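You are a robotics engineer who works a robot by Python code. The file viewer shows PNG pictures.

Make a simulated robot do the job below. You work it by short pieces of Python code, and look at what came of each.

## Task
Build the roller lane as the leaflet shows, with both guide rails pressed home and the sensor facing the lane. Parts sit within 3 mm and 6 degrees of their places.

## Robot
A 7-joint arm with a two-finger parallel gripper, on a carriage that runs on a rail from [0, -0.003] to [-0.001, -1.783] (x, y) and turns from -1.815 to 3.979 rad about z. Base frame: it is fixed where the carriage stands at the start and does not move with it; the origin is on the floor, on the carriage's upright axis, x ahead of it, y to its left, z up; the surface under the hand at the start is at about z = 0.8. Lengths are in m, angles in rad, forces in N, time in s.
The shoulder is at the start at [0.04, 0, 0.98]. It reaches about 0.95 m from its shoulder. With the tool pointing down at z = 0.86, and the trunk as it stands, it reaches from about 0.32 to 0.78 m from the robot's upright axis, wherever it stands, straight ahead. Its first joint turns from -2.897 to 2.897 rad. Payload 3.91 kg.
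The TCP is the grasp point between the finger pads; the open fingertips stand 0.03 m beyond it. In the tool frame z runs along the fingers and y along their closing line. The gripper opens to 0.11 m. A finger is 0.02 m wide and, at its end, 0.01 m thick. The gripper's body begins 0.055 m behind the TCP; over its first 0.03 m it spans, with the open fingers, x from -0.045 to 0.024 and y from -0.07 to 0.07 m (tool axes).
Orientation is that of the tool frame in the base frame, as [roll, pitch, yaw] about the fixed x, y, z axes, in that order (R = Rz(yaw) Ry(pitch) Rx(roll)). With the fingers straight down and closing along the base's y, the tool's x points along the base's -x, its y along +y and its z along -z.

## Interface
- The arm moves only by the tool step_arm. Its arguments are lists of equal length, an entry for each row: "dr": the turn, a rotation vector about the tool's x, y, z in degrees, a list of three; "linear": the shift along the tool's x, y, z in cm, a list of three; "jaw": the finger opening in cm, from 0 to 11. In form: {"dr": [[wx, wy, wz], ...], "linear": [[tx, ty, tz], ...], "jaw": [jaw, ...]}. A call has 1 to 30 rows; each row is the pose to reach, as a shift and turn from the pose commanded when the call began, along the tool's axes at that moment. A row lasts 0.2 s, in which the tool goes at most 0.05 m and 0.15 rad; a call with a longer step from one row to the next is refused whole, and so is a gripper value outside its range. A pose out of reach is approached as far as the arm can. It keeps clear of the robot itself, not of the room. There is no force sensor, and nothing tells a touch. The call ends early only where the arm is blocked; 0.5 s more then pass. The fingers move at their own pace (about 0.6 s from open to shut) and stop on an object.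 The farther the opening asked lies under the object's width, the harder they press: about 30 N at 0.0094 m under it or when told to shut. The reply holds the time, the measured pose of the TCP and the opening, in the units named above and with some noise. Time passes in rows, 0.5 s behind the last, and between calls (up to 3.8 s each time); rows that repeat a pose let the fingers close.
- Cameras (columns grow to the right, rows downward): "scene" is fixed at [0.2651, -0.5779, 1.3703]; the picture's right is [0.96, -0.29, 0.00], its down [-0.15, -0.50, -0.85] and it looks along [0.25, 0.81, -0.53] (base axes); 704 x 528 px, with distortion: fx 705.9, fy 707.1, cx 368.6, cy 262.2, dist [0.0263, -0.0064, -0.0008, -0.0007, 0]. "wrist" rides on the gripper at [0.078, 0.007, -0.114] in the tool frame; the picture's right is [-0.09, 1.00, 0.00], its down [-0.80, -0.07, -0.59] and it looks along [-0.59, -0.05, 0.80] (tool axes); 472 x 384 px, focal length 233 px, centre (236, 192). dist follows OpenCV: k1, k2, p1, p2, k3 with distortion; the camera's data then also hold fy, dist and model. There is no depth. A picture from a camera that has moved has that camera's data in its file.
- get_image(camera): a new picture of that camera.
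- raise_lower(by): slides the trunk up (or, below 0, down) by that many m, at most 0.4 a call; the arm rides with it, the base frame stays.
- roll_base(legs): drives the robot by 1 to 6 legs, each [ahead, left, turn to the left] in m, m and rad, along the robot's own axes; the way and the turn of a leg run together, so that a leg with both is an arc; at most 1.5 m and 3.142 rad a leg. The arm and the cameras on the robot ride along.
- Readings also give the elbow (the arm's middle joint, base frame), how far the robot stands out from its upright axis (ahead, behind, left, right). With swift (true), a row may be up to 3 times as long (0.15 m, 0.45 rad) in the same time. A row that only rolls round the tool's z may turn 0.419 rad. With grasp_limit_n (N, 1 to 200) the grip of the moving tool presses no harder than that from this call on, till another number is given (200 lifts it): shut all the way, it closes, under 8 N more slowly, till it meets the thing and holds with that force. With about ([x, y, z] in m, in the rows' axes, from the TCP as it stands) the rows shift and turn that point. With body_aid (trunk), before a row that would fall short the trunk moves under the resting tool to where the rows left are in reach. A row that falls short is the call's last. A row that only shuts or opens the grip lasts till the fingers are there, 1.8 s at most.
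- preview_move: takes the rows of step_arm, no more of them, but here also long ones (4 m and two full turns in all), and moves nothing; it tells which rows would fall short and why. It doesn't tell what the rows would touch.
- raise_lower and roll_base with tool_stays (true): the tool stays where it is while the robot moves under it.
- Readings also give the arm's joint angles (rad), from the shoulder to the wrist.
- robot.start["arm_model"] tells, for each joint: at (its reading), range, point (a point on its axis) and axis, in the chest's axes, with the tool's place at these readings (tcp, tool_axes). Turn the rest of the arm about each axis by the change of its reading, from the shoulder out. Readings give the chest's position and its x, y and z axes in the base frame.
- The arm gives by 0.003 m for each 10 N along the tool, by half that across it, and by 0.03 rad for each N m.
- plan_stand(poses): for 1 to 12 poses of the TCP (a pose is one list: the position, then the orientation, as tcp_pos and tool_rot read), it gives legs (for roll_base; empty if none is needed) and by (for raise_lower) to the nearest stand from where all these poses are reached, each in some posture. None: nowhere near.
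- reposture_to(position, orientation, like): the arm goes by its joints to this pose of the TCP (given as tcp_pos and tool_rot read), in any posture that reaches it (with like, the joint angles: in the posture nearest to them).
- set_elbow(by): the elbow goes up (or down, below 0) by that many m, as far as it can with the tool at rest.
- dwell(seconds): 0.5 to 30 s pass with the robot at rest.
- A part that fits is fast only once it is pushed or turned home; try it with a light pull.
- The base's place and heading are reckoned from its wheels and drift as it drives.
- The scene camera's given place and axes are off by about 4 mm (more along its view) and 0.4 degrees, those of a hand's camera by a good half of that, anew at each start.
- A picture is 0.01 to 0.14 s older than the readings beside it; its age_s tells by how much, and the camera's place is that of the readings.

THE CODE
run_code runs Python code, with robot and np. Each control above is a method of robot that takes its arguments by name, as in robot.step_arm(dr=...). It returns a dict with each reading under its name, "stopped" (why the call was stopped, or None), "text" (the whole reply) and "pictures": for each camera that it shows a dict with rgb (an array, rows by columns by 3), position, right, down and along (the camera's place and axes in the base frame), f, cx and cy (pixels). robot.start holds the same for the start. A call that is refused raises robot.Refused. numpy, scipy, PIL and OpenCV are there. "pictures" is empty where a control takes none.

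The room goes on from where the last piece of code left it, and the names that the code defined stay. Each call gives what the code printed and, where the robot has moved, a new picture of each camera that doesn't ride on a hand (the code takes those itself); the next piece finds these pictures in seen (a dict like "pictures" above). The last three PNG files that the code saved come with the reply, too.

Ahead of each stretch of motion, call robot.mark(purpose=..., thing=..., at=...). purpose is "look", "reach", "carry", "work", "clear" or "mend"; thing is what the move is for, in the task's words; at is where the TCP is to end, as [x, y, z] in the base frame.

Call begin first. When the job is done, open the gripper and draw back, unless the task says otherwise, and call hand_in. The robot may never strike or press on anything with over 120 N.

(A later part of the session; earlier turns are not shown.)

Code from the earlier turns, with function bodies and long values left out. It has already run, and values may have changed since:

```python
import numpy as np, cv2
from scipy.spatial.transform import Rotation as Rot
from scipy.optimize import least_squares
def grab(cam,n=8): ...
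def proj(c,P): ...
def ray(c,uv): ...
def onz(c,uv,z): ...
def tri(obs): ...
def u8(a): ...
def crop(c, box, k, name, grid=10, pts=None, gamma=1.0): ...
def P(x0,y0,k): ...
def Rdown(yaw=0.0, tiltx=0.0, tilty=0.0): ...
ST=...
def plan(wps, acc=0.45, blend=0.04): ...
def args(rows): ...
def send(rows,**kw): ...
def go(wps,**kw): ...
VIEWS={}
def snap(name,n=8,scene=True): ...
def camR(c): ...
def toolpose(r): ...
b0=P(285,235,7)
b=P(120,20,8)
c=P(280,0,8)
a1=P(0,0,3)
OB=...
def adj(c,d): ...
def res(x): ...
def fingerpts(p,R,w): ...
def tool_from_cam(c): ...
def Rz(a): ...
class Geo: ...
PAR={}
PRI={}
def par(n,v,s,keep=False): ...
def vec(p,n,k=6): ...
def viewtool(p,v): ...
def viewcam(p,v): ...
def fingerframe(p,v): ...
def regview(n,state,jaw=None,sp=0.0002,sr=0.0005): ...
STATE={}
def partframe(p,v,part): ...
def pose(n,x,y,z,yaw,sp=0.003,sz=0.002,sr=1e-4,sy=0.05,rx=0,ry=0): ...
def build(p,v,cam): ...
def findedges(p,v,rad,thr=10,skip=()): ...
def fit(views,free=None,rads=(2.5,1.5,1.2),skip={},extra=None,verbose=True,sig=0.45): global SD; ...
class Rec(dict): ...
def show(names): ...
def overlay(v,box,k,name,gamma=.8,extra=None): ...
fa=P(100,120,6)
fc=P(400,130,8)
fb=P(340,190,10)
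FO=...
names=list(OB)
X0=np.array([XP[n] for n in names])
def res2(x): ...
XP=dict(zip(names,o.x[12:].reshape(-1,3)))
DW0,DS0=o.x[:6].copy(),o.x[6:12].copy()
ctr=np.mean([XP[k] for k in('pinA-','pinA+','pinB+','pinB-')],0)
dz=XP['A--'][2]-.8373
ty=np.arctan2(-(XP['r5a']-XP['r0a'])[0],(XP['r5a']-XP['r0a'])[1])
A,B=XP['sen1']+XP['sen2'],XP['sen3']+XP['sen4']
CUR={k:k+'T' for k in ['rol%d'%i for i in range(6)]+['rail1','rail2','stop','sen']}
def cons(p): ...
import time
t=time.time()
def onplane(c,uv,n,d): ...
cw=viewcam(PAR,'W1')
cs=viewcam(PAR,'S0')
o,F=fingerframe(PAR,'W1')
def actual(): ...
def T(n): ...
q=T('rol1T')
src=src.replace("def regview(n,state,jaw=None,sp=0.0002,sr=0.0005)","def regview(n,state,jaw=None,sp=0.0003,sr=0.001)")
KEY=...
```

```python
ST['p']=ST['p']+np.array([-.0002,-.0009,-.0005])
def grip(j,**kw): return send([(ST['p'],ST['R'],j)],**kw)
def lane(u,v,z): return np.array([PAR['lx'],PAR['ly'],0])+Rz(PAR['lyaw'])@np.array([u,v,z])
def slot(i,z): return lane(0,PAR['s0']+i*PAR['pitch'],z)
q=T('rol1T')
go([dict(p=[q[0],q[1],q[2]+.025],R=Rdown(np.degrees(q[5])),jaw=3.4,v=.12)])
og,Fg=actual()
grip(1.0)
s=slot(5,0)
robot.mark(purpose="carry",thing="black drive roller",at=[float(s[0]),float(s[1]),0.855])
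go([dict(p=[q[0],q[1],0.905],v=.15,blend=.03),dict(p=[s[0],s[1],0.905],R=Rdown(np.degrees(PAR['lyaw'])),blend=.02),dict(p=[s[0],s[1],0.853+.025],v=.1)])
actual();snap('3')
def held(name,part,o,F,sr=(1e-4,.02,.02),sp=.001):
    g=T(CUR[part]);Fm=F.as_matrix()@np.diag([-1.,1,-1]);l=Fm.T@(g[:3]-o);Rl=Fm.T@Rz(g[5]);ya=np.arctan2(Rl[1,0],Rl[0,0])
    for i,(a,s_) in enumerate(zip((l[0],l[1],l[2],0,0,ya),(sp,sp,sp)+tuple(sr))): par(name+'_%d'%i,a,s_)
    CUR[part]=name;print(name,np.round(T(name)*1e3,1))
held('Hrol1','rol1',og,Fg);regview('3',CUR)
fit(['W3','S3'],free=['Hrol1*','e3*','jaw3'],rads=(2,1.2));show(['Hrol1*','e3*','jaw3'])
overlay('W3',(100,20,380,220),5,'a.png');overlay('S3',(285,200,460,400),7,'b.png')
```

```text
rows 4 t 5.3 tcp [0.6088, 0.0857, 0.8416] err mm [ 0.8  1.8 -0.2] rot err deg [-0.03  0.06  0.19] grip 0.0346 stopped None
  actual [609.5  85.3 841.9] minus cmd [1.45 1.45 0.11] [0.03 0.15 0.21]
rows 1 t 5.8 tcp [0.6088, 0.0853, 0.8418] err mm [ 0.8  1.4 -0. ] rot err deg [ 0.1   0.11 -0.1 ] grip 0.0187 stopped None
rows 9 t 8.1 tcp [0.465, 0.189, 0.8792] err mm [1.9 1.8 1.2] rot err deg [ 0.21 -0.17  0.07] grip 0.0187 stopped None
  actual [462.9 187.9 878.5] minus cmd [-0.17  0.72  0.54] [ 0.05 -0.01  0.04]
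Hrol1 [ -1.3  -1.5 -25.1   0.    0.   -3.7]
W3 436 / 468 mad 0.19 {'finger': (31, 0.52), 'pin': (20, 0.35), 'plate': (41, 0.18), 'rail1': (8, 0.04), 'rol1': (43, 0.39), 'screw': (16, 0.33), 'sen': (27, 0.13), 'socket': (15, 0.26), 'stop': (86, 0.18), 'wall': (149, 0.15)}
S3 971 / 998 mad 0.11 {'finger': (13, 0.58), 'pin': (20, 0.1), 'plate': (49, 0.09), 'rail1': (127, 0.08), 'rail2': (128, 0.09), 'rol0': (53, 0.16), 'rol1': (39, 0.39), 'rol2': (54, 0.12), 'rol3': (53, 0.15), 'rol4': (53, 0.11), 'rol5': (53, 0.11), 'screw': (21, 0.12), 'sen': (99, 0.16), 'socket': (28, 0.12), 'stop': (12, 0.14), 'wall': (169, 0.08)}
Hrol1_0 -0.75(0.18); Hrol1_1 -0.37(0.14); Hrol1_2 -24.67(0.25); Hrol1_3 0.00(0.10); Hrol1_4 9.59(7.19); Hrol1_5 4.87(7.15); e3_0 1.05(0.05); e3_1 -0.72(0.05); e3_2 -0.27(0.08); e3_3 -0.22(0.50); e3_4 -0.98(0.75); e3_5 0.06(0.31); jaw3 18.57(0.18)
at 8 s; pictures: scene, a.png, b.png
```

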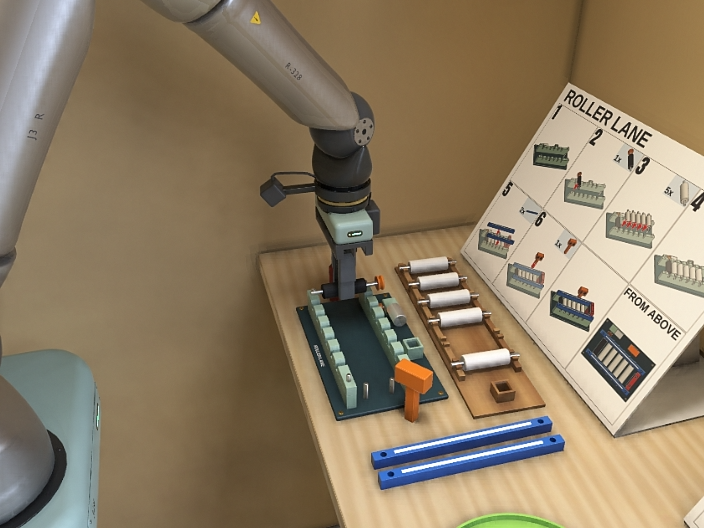

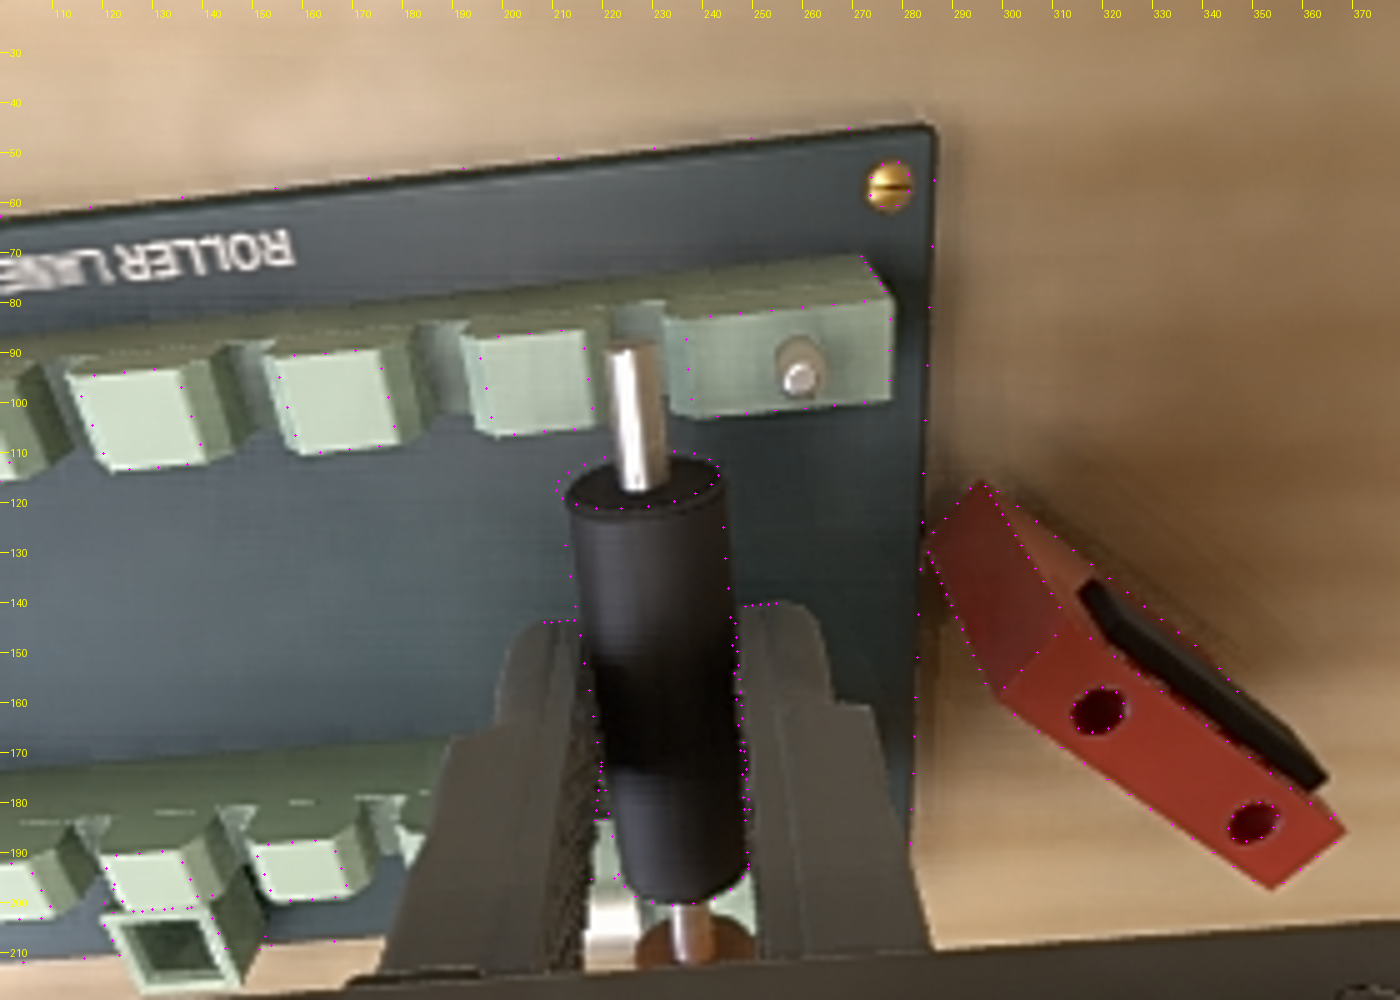

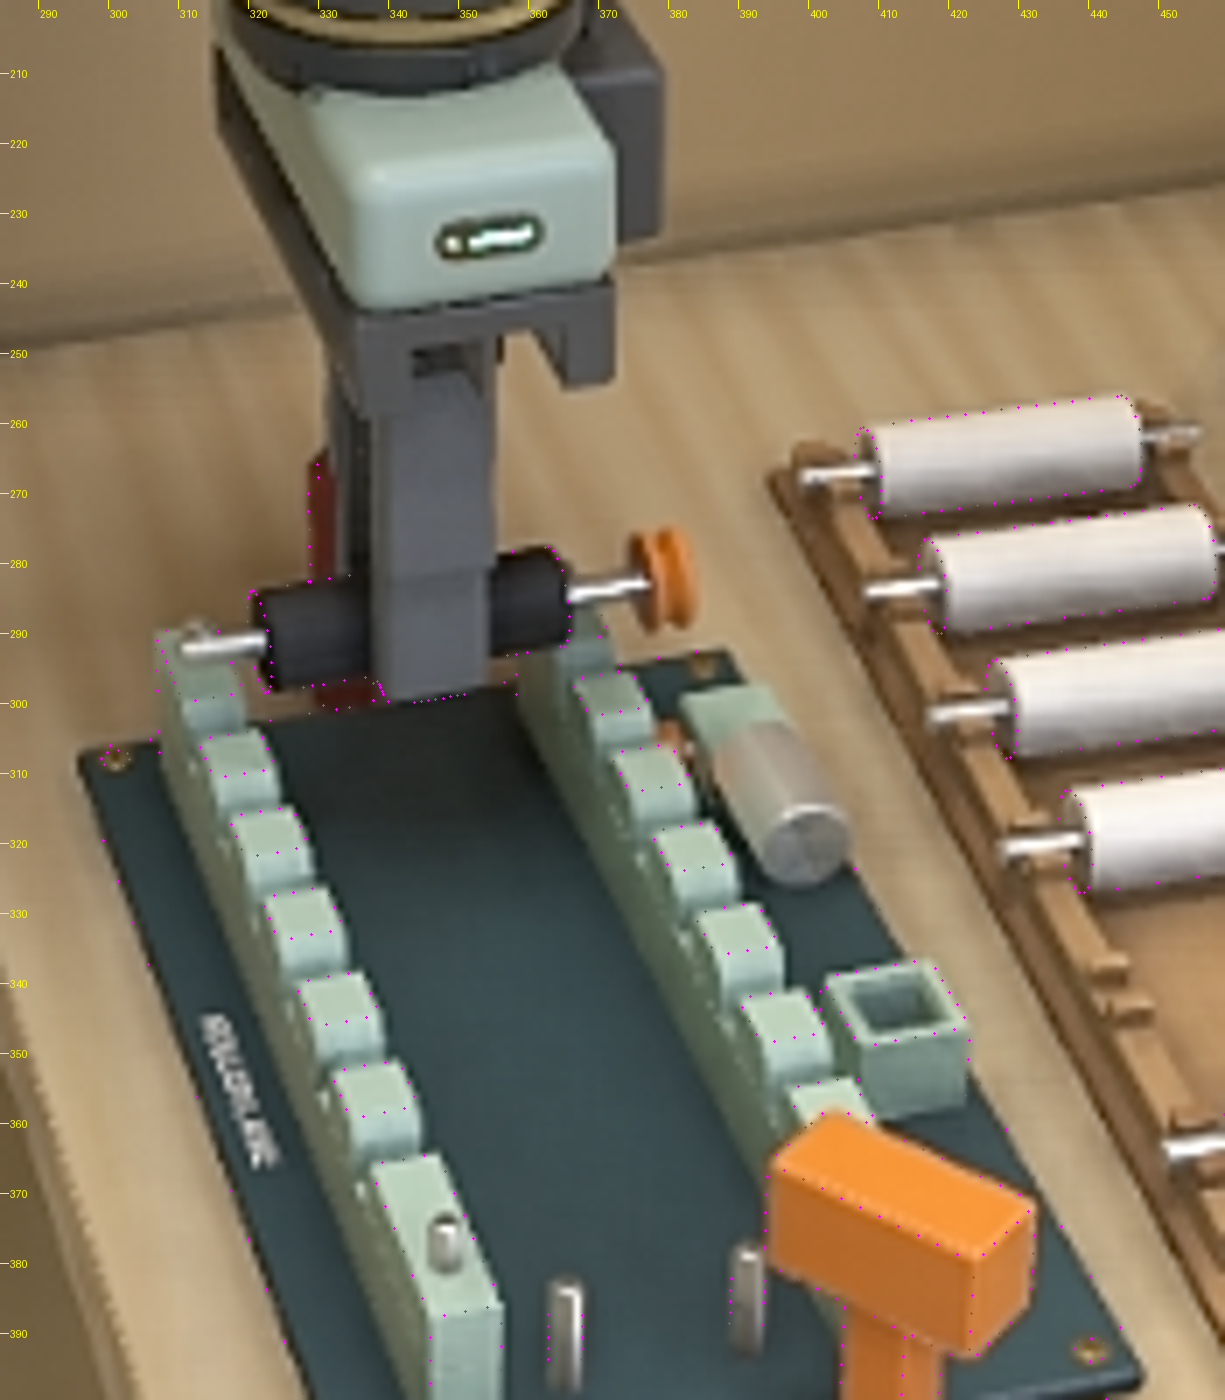

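```python
cw=viewcam(PAR,'W3');a=P(100,20,5)
print([np.round(onplane(cw,uv,np.array([1.,0,0]),PAR['lx']-PAR['wc']-PAR['wt'])*1e3,1) for uv in (a(640,302),a(442,322),a(250,343))])
print([np.round(onplane(cw,uv,np.array([1.,0,0]),PAR['lx']+PAR['wc']-PAR['wt'])*1e3,1) for uv in (a(385,797),a(238,806),a(92,818))])
crop(VIEWS['W3'],(110,60,250,210),10,'a.png',gamma=.9)
print(np.round(partframe(PAR,'W3','rol1')[0]*1e3,2),slot(5,0))
```

```text
[array([420.2, 187.7, 826. ]), array([420.2, 161.3, 826.4]), array([420.2, 135.6, 827.8])]
[array([494. , 135.4, 826.2]), array([494. , 109.2, 825.5]), array([494. ,  83.2, 825.8])]
[463.26 186.84 853.6 ] [0.46310959 0.187184   0.        ]
at 8 s; pictures: a.png
```

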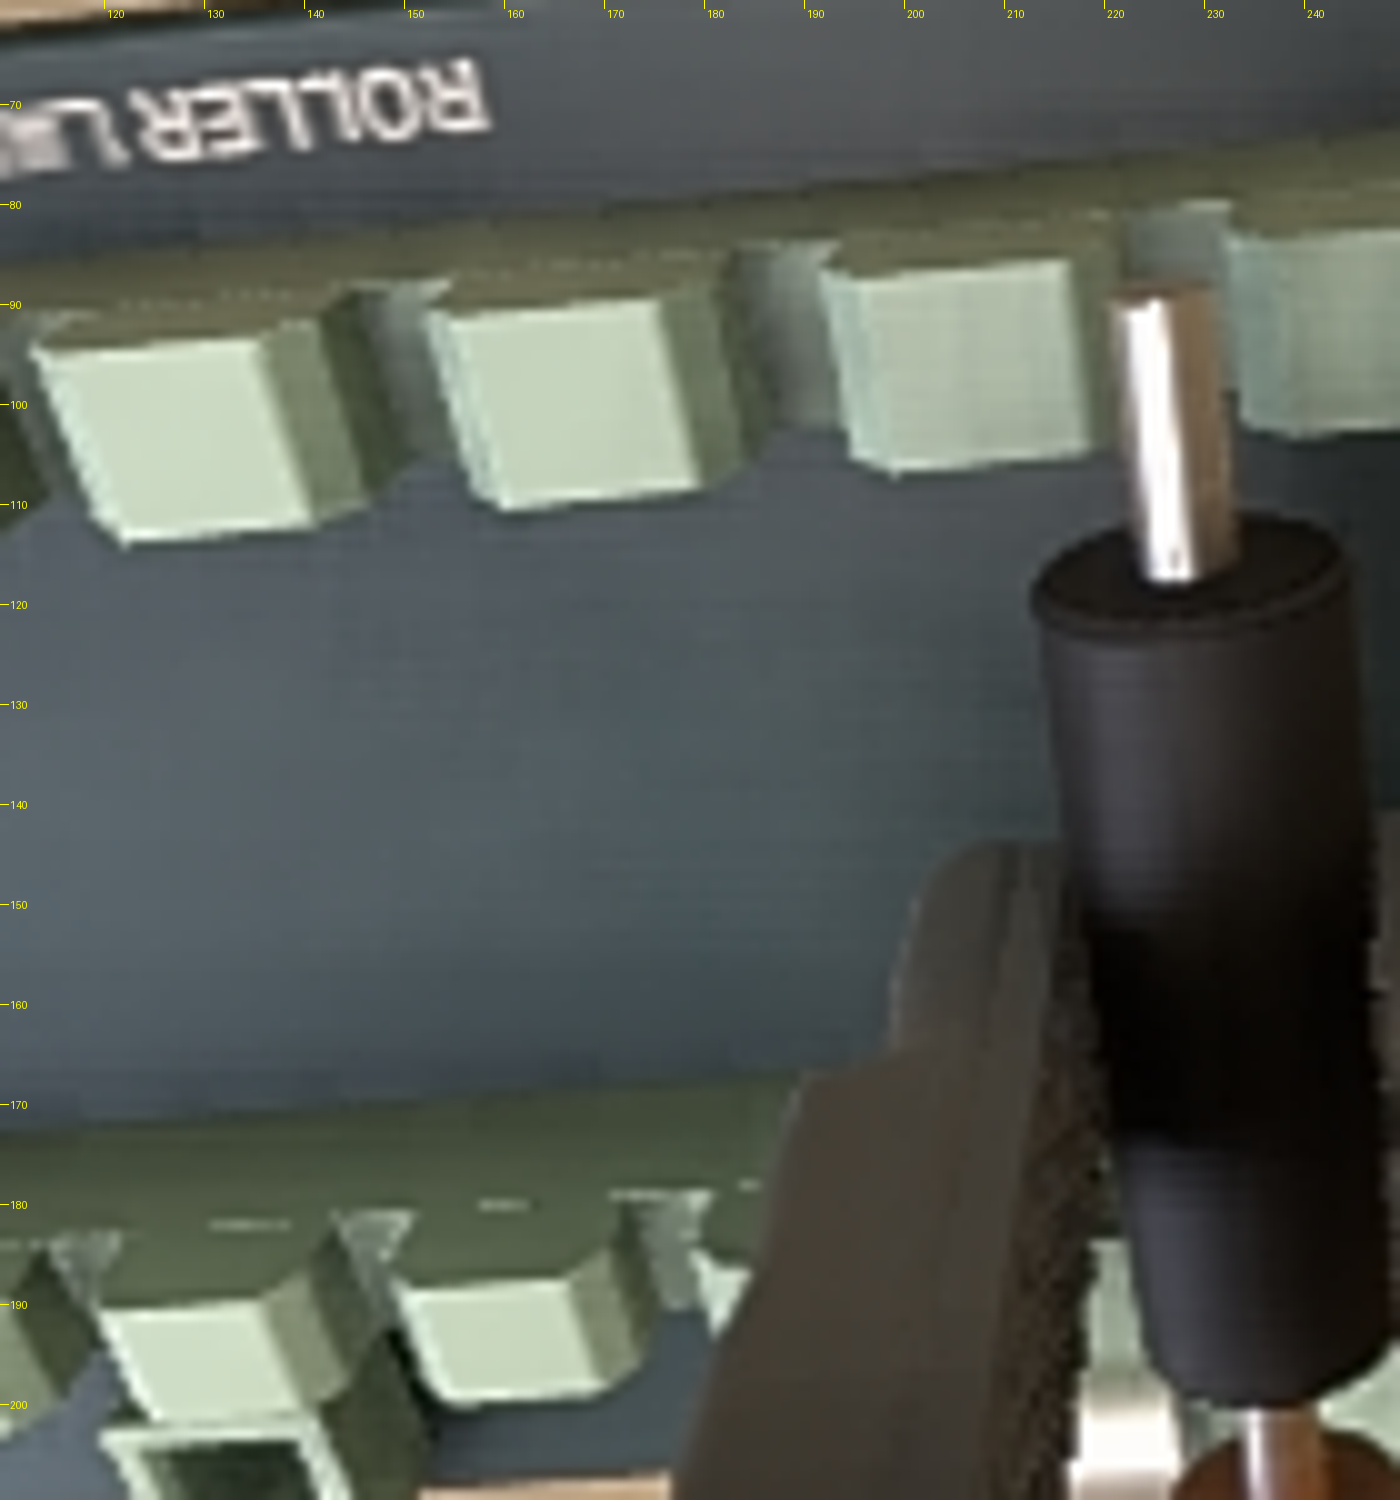

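```python
go([dict(p=ST['p']+[-.0001,.0002,-.0241],v=.05)])
actual();snap('4');regview('4',CUR)
fit(['W4','S4'],free=['Hrol1*','e4*','jaw4'],rads=(2,1.2),verbose=False);show(['Hrol1*','e4*'])
pr=partframe(PAR,'W4','rol1')[0];print(np.round(pr*1e3,2))
overlay('W4',(100,20,380,220),5,'a.png')
if pr[2]<0.8312:
    robot.mark(purpose="clear",thing="black drive roller",at=[float(ST['p'][0]),float(ST['p'][1]),0.905])
    grip(3.0)
    pose('rol1L',*slot(5,.829),PAR['lyaw'],sp=.001,sz=.002,sy=.01);CUR['rol1']='rol1L'
    q=T('rol5T')
    robot.mark(purpose="reach",thing="white roller 1 of 5",at=[float(q[0]),float(q[1]),float(q[2]+.0265)])
    go([dict(p=[ST['p'][0],ST['p'][1],0.912],v=.15,blend=.025),dict(p=[q[0],q[1],0.912],R=Rdown(np.degrees(q[5])),jaw=3.4,blend=.04),dict(p=[q[0]-.0003,q[1],q[2]+.0265],v=.12)])
    actual();snap('5');regview('5',CUR)
    fit(['W5','S5'],free=['rol1L*','e5*','jaw5'],rads=(2,1.2));show(['rol1L*','e5*','jaw5'])
    print(np.round(fingerframe(PAR,'W5')[0]*1e3,2),np.round(q*1e3,2))
    overlay('W5',(100,20,380,220),5,'b.png');overlay('S5',(285,200,480,400),7,'c.png')
```

```text
rows 3 t 9.1 tcp [0.4647, 0.1883, 0.8548] err mm [1.7 0.9 0.9] rot err deg [ 0.21 -0.06  0.07] grip 0.0187 stopped None
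  actual [464.8 187.8 854.1] minus cmd [1.82 0.44 0.2 ] [0.13 0.09 0.01]
Hrol1_0 -0.85(0.19); Hrol1_1 0.10(0.10); Hrol1_2 -24.42(0.31); Hrol1_3 -0.00(0.10); Hrol1_4 14.65(6.92); Hrol1_5 -7.10(4.59); e4_0 -0.70(0.04); e4_1 -0.65(0.04); e4_2 -0.09(0.09); e4_3 -1.29(0.64); e4_4 -0.94(0.82); e4_5 0.39(0.35)
[463.26 187.3  829.59]
rows 1 t 9.7 tcp [0.4648, 0.1883, 0.8549] err mm [1.8 0.9 1. ] rot err deg [ 0.21 -0.06  0.07] grip 0.0296 stopped None
rows 10 t 12.1 tcp [0.6167, 0.2693, 0.8434] err mm [1.1 2.2 0.1] rot err deg [-0.15 -0.11  0.14] grip 0.0346 stopped None
  actual [616.3 267.9 842.7] minus cmd [ 0.65  0.73 -0.58] [-0.21 -0.04  0.19]
W5 225 / 248 mad 0.23 {'finger': (37, 0.25), 'plate': (7, 0.8), 'rol2': (46, 0.18), 'rol3': (45, 0.24), 'rol4': (33, 0.22), 'rol5': (49, 0.28), 'screw': (8, 0.59)}
S5 1017 / 1071 mad 0.1 {'finger': (3, 0.36), 'pin': (20, 0.1), 'plate': (43, 0.09), 'rail1': (127, 0.08), 'rail2': (128, 0.09), 'rol0': (53, 0.15), 'rol1': (33, 0.2), 'rol2': (54, 0.13), 'rol3': (53, 0.14), 'rol4': (54, 0.13), 'rol5': (38, 0.12), 'screw': (21, 0.13), 'sen': (99, 0.16), 'socket': (28, 0.1), 'stop': (78, 0.12), 'wall': (185, 0.08)}
rol1L_0 463.53(0.31); rol1L_1 187.24(0.90); rol1L_2 829.17(0.67); rol1L_3 0.00(0.10); rol1L_4 0.00(0.10); rol1L_5 -0.90(8.69); e5_0 -0.33(0.07); e5_1 -1.17(0.06); e5_2 -0.05(0.12); e5_3 -0.26(0.79); e5_4 0.11(0.92); e5_5 -0.55(0.61); jaw5 34.26(0.14)
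[615.94 266.69 842.69] [615.91 267.13 816.81  -0.    -0.   -46.05]
at 12 s; pictures: scene, a.png, b.png, c.png
```

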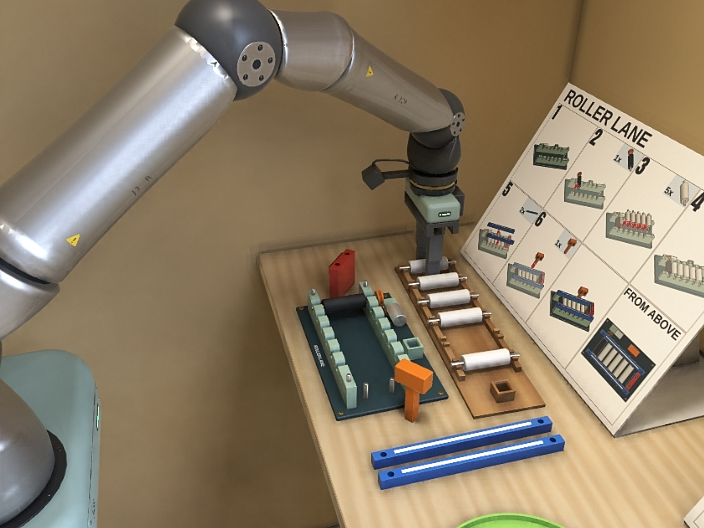

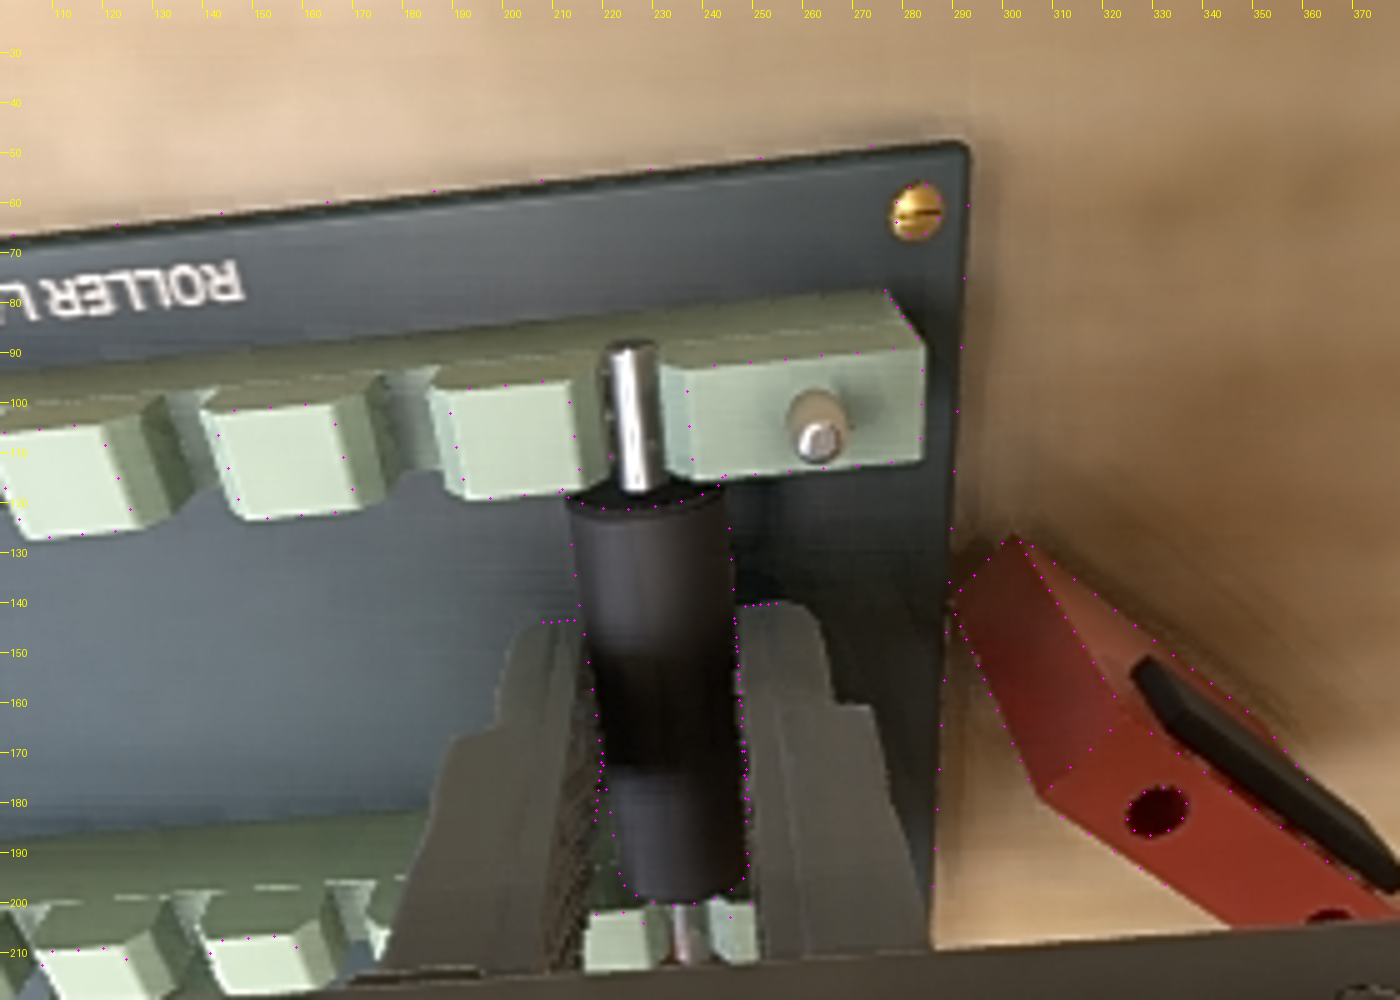

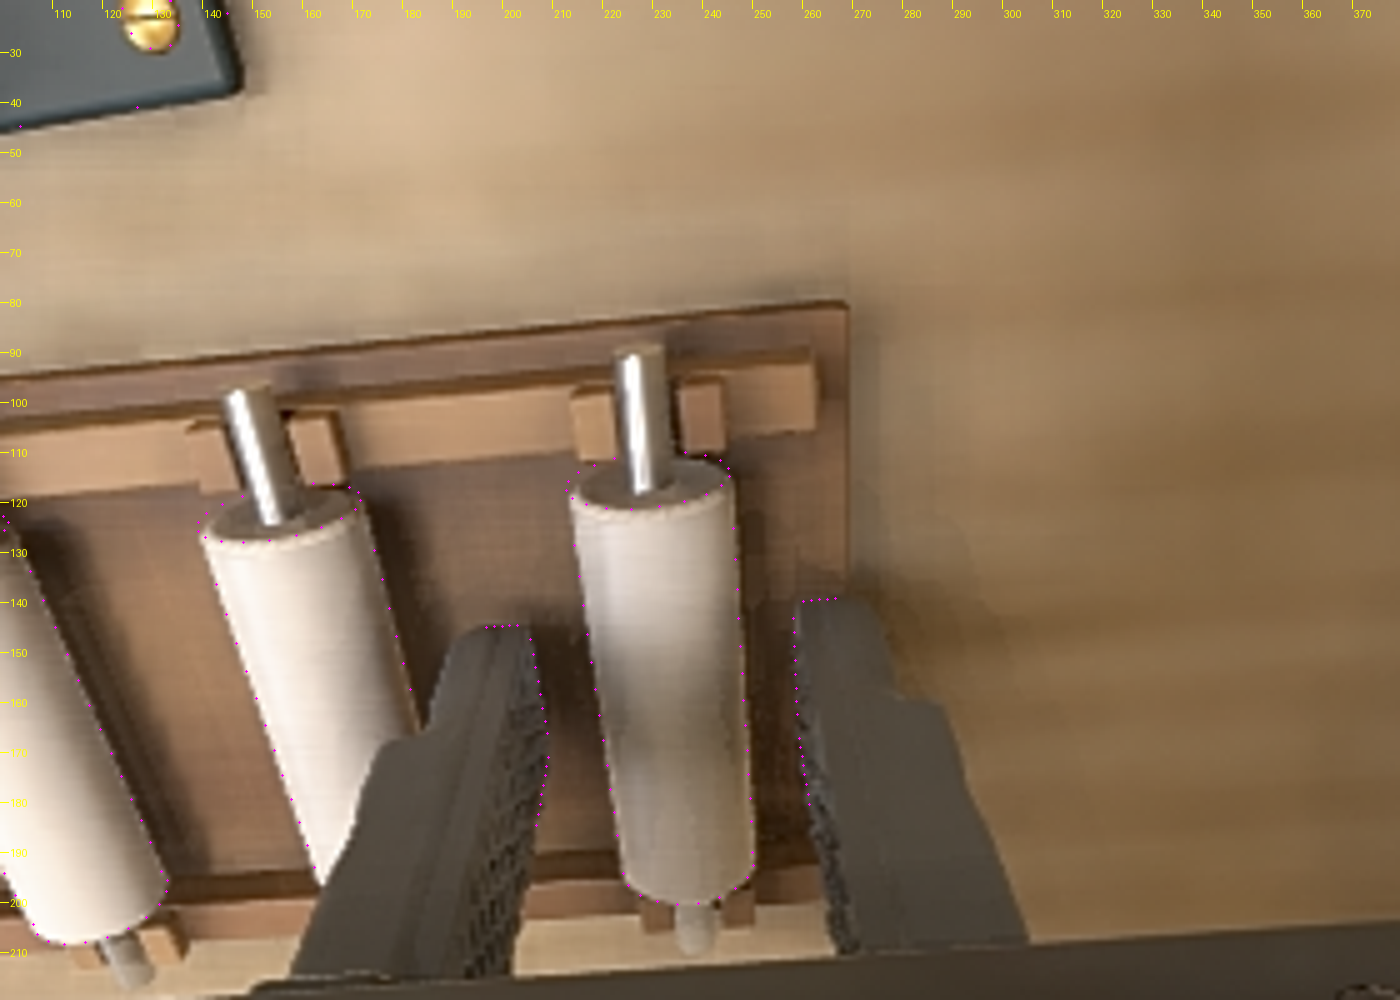

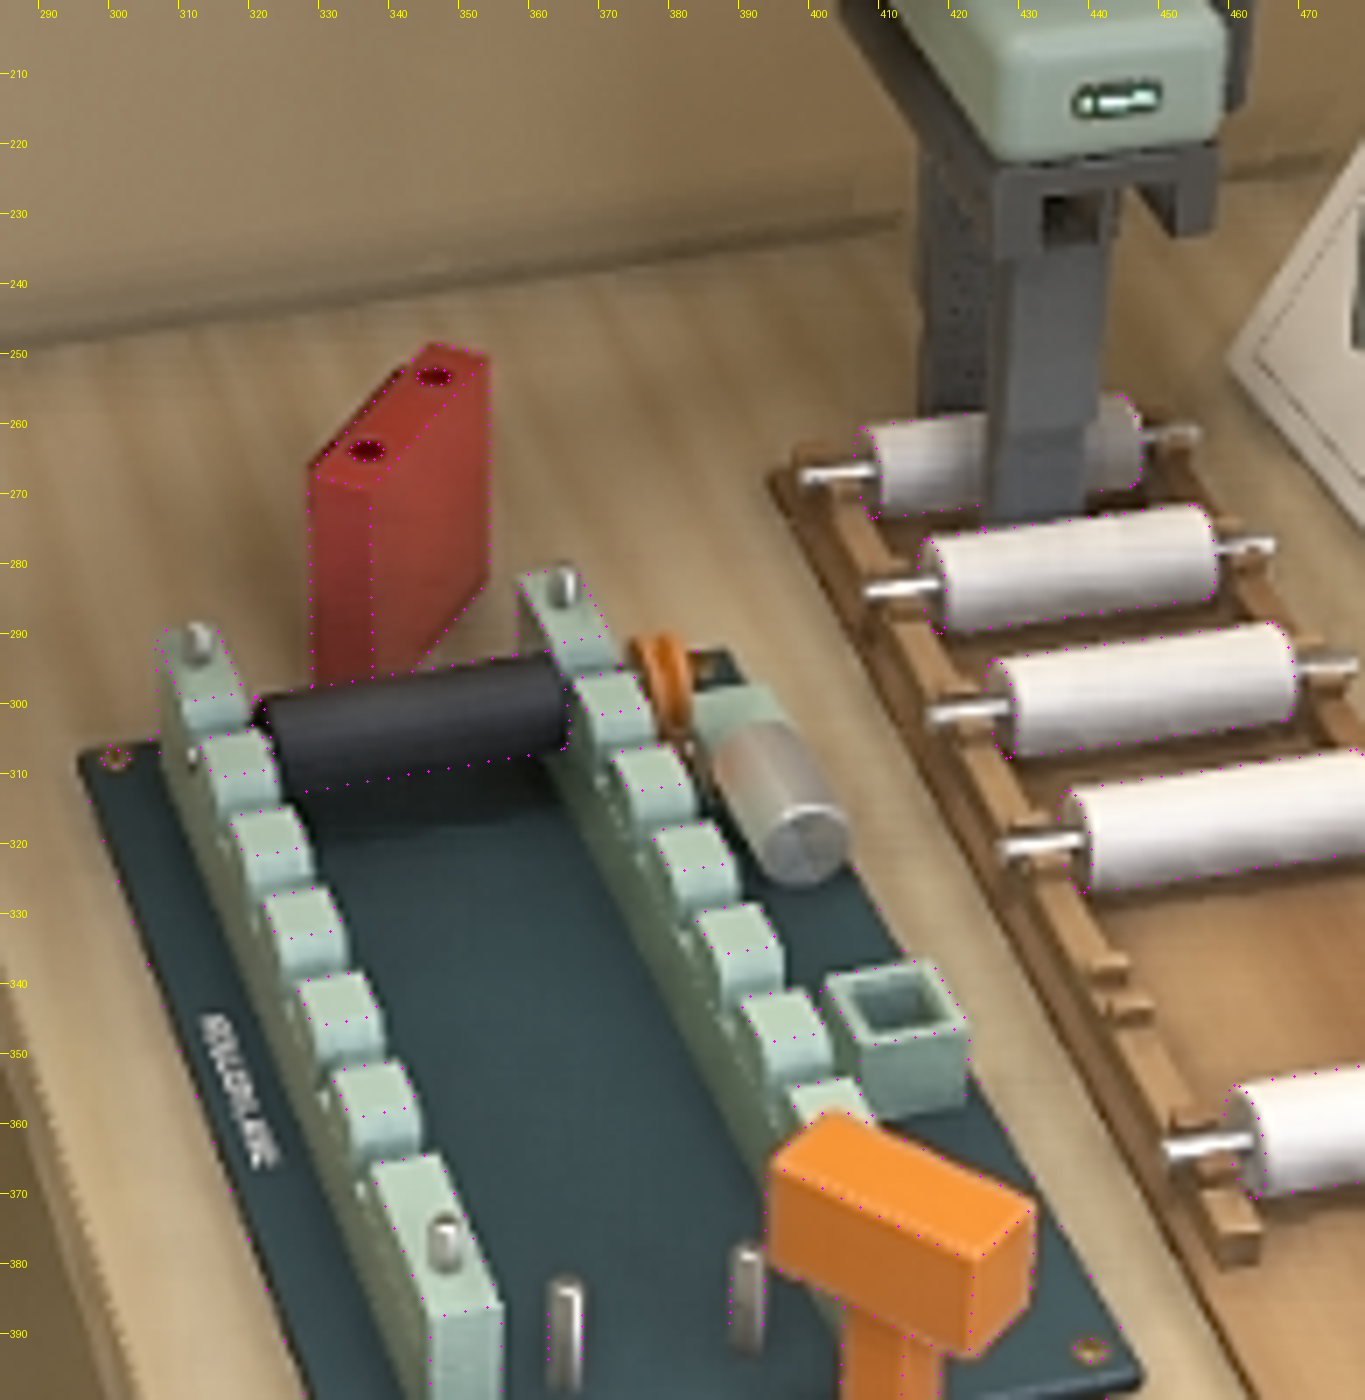

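```python
def tcp_for(pos,R,loc): # TCP so that the held point loc (in Rdown-style axes) is at pos
    return np.array(pos)-R.as_matrix()@np.diag([-1.,1,-1])@np.array(loc)
def carry_roller(part,vprev,i,th,vn):
    o,F=fingerframe(PAR,'W'+vprev);held('H'+part,part,o,Rot.from_matrix(F))
    PAR['H'+part+'_1']=0;PRI['H'+part+'_1']=(0,.0004)
    loc=T('H'+part)[:3];R=Rdown(np.degrees(PAR['lyaw']),th);p0=ST['p'].copy()
    end=tcp_for(slot(i,.830),R,loc)
    wps=[dict(p=[p0[0],p0[1],0.903],v=.15,blend=.035),dict(p=tcp_for(slot(i,.876),R,loc),R=R,blend=.02),dict(p=tcp_for(slot(i,.850),R,loc)-[.0006,0,0],v=.1)]
    rows=plan(wps);pv=robot.preview_move(**args(rows));print(pv['text'][:300])
    robot.mark(purpose="carry",thing="white roller",at=[float(x) for x in end])
    grip(1.0);r=go(wps);print(r['joint angles'],r['elbow'])
    actual();snap(vn);regview(vn,CUR,sp=.0006)
    fit(['W'+vn,'S'+vn],free=['H'+part+'*','e'+vn+'_*','jaw'+vn],rads=(2,1.2),verbose=False);show(['H'+part+'*','e'+vn+'_*'])
    o,Rr=partframe(PAR,'W'+vn,part);print('roller',np.round(o*1e3,2),'axis',np.round(Rr[:,0],4),'slot',np.round(slot(i,.829)*1e3,2),'tool-cmd',np.round((fingerframe(PAR,'W'+vn)[0]-ST['p'])*1e3,2))
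    return o
o=carry_roller('rol5','5',4,33,'6')
overlay('W6',(100,20,380,220),5,'a.png');overlay('S6',(285,200,460,400),7,'b.png')
```

```text
Hrol5 [ -0.1   0.5 -25.9   0.    0.   -2.8]
every row is in reach
rows 1 t 12.7 tcp [0.6164, 0.2671, 0.8429] err mm [ 0.8 -0.  -0.4] rot err deg [-0.15 -0.11  0.14] grip 0.0184 stopped None
rows 10 t 15.1 tcp [0.4644, 0.1492, 0.8721] err mm [1.8 2.1 0.4] rot err deg [ 0.09 -0.11  0.35] grip 0.0184 stopped None
[0.494, 0.501, 0.693, 2.114, 0.471, 0.607, -0.269] [0.2324, -0.0759, 1.3009]
  actual [462.7 149.6 871.9] minus cmd [0.15 2.45 0.2 ] [0.16 0.03 0.49]
Hrol5_0 0.50(0.19); Hrol5_1 -0.00(0.07); Hrol5_2 -27.36(0.34); Hrol5_3 -0.00(0.10); Hrol5_4 2.53(6.40); Hrol5_5 -3.94(3.25); e6_0 -0.02(0.06); e6_1 -2.01(0.12); e6_2 -0.38(0.16); e6_3 0.19(0.83); e6_4 -0.01(0.82); e6_5 -2.43(0.43)
roller [463.09 162.55 848.62] axis [ 1.      0.0037 -0.0048] slot [463.1  161.23 829.  ] tool-cmd [ 0.13  0.44 -0.18]
at 15 s; pictures: scene, a.png, b.png
```

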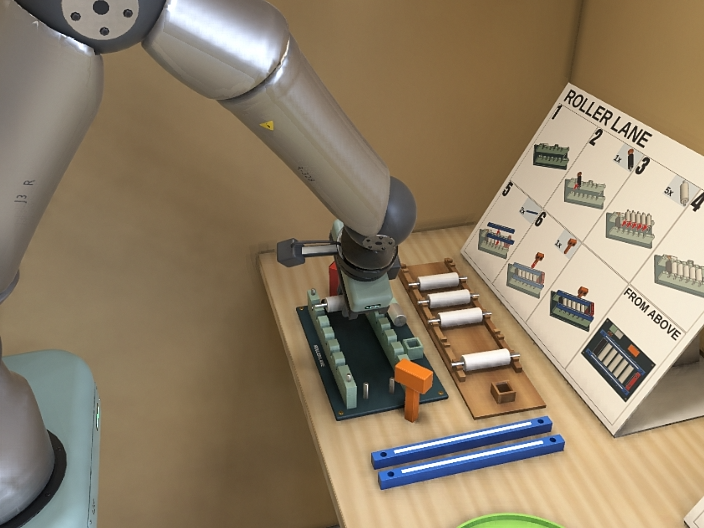

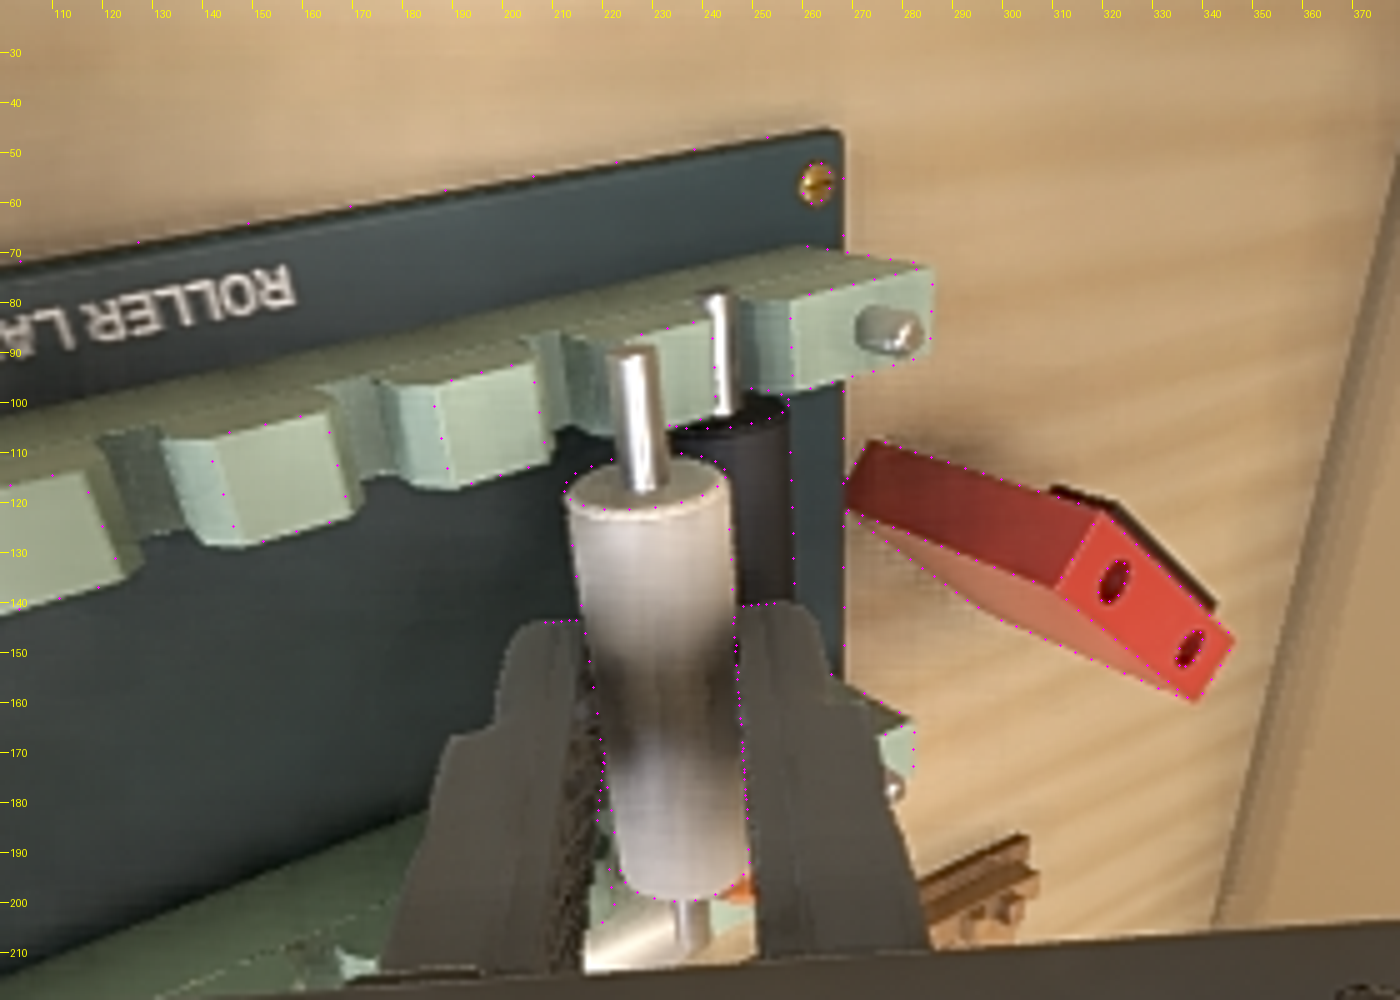

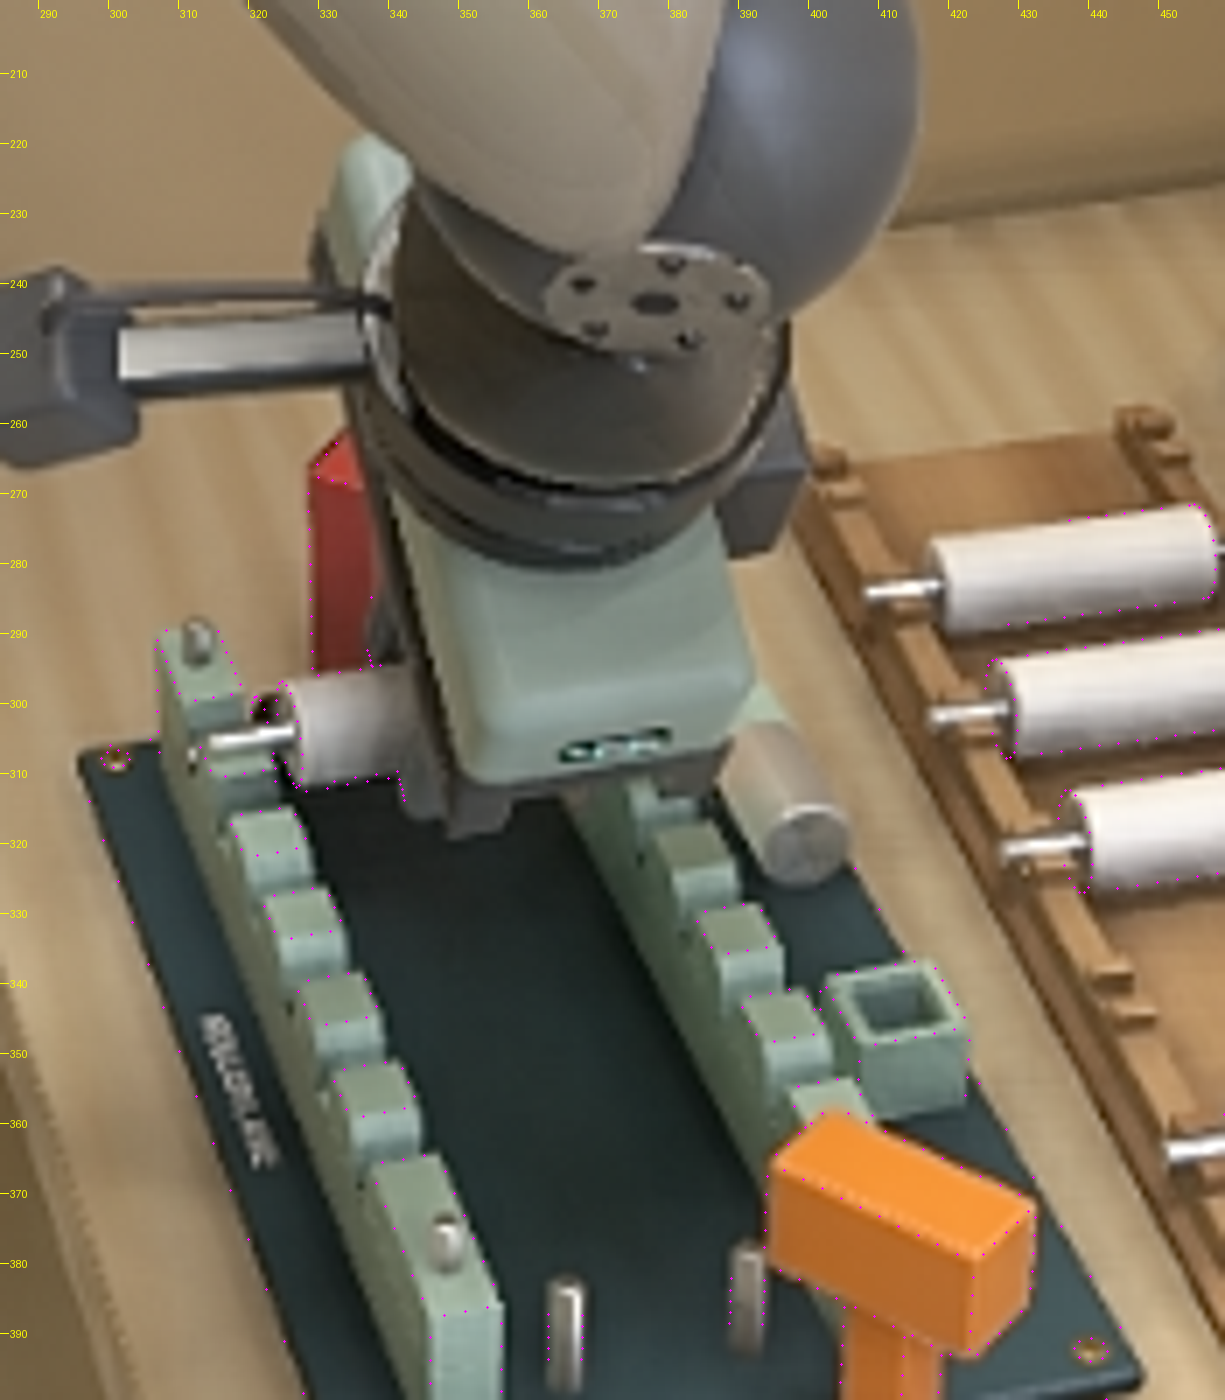

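```python
for n in STATE:
    for i in range(3): PRI['e%s_%d'%(n,i)]=(0,.0006)
    for i in range(3,6): PRI['e%s_%d'%(n,i)]=(0,.0015)
fit(['W0','W1','W2','W3','W4','W5','W6','S0','S1','S3','S5'],extra=cons,rads=(1.2,1.0),verbose=False)
show(KEY+['H*','rol1L*'])
for n in STATE:
    o,F=fingerframe(PAR,'W'+n);c=VIEWS['W'+n]
    print(n,'e',np.round(vec(PAR,'e%s_'%n)*1e3,1),'fit-read',np.round((o-c['read']['tcp_pos'])*1e3,1),'fit-cmd',np.round((o-c['cmd'][0])*1e3,1) if 'cmd' in c else None, np.round((Rot.from_matrix(F)*c['cmd'][1].inv()).as_rotvec(degrees=True),2) if 'cmd' in c else None)
o,Rr=partframe(PAR,'W6','rol5');print(np.round(o*1e3,2),slot(4,.829))
for k in ['rol%d'%i for i in range(6)]+['rail1','rail2','stop','sen']: print(k,np.round(T(k+'T')*1e3,1))
```

```text
dw0 2.68(0.37); ft0 0.15(0.35); dw1 1.34(0.37); ft1 -0.17(0.33); dw2 0.23(0.43); ft2 0.14(0.34); dw3 -3.59(0.79); ft3 0.38(0.91); dw4 -0.79(0.90); ft4 0.02(0.99); dw5 0.58(0.88); ft5 -0.29(0.87); wf -0.55(0.77); zt 800.85(0.39); zp 805.37(0.39); zw 838.17(0.37); lx 463.05(0.39); ly 115.80(0.38); lyaw -1.08(1.06); wc 36.90(0.05); wt 5.99(0.02); wl 103.86(0.14); s0 -58.04(0.10); pitch 25.99(0.04); pinv 91.85(0.13); spu 15.97(0.04); spv -90.74(0.16); ku 63.88(0.11); kv -30.08(0.09); ko 10.49(0.05); kz 824.18(0.38); rr 9.98(0.02); rrd 9.71(0.05); rh 29.20(0.05); fj 0.71(0.08); fw 9.78(0.06); fz 30.02(0.26); fth 10.00(1.00); Hrol1_0 -0.12(0.19); Hrol1_1 0.04(0.08); Hrol1_2 -25.12(0.38); Hrol1_3 0.00(0.10); Hrol1_4 2.11(5.72); Hrol1_5 -7.94(3.55); rol1L_0 463.58(0.44); rol1L_1 187.47(0.60); rol1L_2 829.76(0.63); rol1L_3 -0.00(0.10); rol1L_4 0.00(0.10); rol1L_5 1.28(7.72); Hrol5_0 0.08(0.38); Hrol5_1 0.09(0.09); Hrol5_2 -26.58(0.63); Hrol5_3 -0.00(0.10); Hrol5_4 10.29(9.14); Hrol5_5 -5.42(3.56)
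0 e [-0.4 -0.1 -0.7 -0.   1.7  1. ] fit-read [-0.   0.1 -0.2] fit-cmd None None
1 e [ 0.5  0.5 -0.2  0.5 -0.2  0.4] fit-read [ 0.1 -0.7 -0.6] fit-cmd [ 0.1  0.  -0.7] [-0.03  0.12 -0.02]
2 e [-0.2  0.8  0.2 -0.6 -0.  -0.2] fit-read [-1.4  0.1 -0.4] fit-cmd [-0.6 -0.7 -0.1] [0.06 0.13 0.06]
3 e [ 1.  -0.  -0.2 -0.  -0.2  0.5] fit-read [-1.1 -1.2 -0.7] fit-cmd [0.8 0.6 0.5] [ 0.07 -0.02  0.05]
4 e [-0.8  0.1  0.1 -1.2 -1.1  0.8] fit-read [-0.8 -0.5 -0.4] fit-cmd [0.9 0.4 0.5] [0.08 0.03 0.04]
5 e [-0.2 -0.3 -0.  -0.1  0.4 -0.8] fit-read [-0.7 -1.9 -0.5] fit-cmd [ 0.4  0.3 -0.4] [-0.2  -0.02  0.13]
6 e [-0.1 -1.4 -0.2  0.5 -0.1 -1.5] fit-read [-1.8 -1.2 -0.3] fit-cmd [-0.   0.9  0.1] [0.2  0.04 0.39]
[462.52 162.64 849.59] [0.46310055 0.16173595 0.829     ]
rol0 [605.3  38.5 817.1  -0.   -0.  -45.3]
rol1 [608.1  84.3 817.1  -0.   -0.  -47.3]
rol2 [609.5 130.5 817.   -0.   -0.  -46.3]
rol3 [611.8 176.3 817.   -0.   -0.  -47.5]
rol4 [614.  222.1 817.   -0.   -0.  -46.2]
rol5 [616.1 268.  817.   -0.   -0.  -47.9]
rail1 [529.4 -73.5 814.   -0.    0.  -10.3]
rail2 [ 528.3 -101.8  814.     0.    -0.   -18.2]
stop [480.4 258.  855.9  -0.    0.  871.3]
sen [ 489.   -16.7  873.2    0.     0.  -937.8]
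at 15 s; pictures: none, as the robot has not moved
```

```python
ST['p']=ST['p']+np.array([.0003,.0005,0])
def seat_roller(part,o,i,zs,vn):
    go([dict(p=ST['p']+(slot(i,zs)-o),v=.05)])
    snap(vn,n=4);regview(vn,CUR,sp=.0008,sr=.0015)
    fit(['W'+vn],free=['e'+vn+'_*','jaw'+vn],rads=(2,1.2),verbose=False)
    pr=partframe(PAR,'W'+vn,part)[0];print('seated at',np.round(pr*1e3,2),'tool-cmd',np.round((fingerframe(PAR,'W'+vn)[0]-ST['p'])*1e3,2))
    return pr[2]<zs+.0015
def next_roller(part,i,nxt,vn,dz=.0265):
    back=-ST['R'].apply([0,0,1]);p0=ST['p'].copy()
    robot.mark(purpose="clear",thing="white roller",at=[float(x) for x in p0+back*.03])
    grip(2.8)
    pose(part+'L',*slot(i,.8295),PAR['lyaw'],sp=.001,sz=.002,sy=.01);CUR[part]=part+'L'
    if nxt is None: return
    q=T(nxt+'T');p1=p0+back*.032
    robot.mark(purpose="reach",thing="next white roller",at=[float(q[0]),float(q[1]),float(q[2]+dz)])
    go([dict(p=p1,v=.12,blend=.014),dict(p=[p1[0]+.03,p1[1]+.01,0.905],blend=.02),dict(p=[q[0],q[1],0.895],R=Rdown(np.degrees(q[5])),jaw=3.4,blend=.03),dict(p=[q[0],q[1],q[2]+dz],v=.12)])
    snap(vn);regview(vn,CUR,sp=.0008,sr=.0015)
    fit(['W'+vn,'S'+vn],free=[part+'L*','e'+vn+'_*','jaw'+vn],rads=(2,1.2),verbose=False);show([part+'L*'])
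    print('fingers',np.round(fingerframe(PAR,'W'+vn)[0]*1e3,2),'roller',np.round(q[:3]*1e3,2))
    overlay('W'+vn,(100,20,380,220),4,'b.png');overlay('S'+vn,(285,230,500,420),6,'c.png')
if seat_roller('rol5',o,4,.8303,'7'):
    overlay('W7',(100,20,380,220),4,'a.png')
    next_roller('rol5',4,'rol4','8')
```

```text
rows 3 t 16.0 tcp [0.4624, 0.1467, 0.8536] err mm [-1.  -0.   1.2] rot err deg [ 0.21 -0.11  0.12] grip 0.0184 stopped None
seated at [462.95 161.61 830.74] tool-cmd [-0.52  0.26  0.53]
rows 1 t 16.6 tcp [0.4624, 0.1465, 0.8536] err mm [-1.  -0.2  1.2] rot err deg [ 0.09 -0.17  0.18] grip 0.0284 stopped None
rows 10 t 19.1 tcp [0.6143, 0.2232, 0.843] err mm [ 0.3  1.1 -0.5] rot err deg [0.16 0.22 0.21] grip 0.0339 stopped None
rol5L_0 463.08(0.31); rol5L_1 161.64(0.89); rol5L_2 829.23(0.67); rol5L_3 -0.00(0.10); rol5L_4 0.00(0.10); rol5L_5 1.16(7.86)
fingers [613.62 222.13 843.63] roller [614.05 222.14 817.04]
at 19 s; pictures: scene, a.png, b.png, c.png
```

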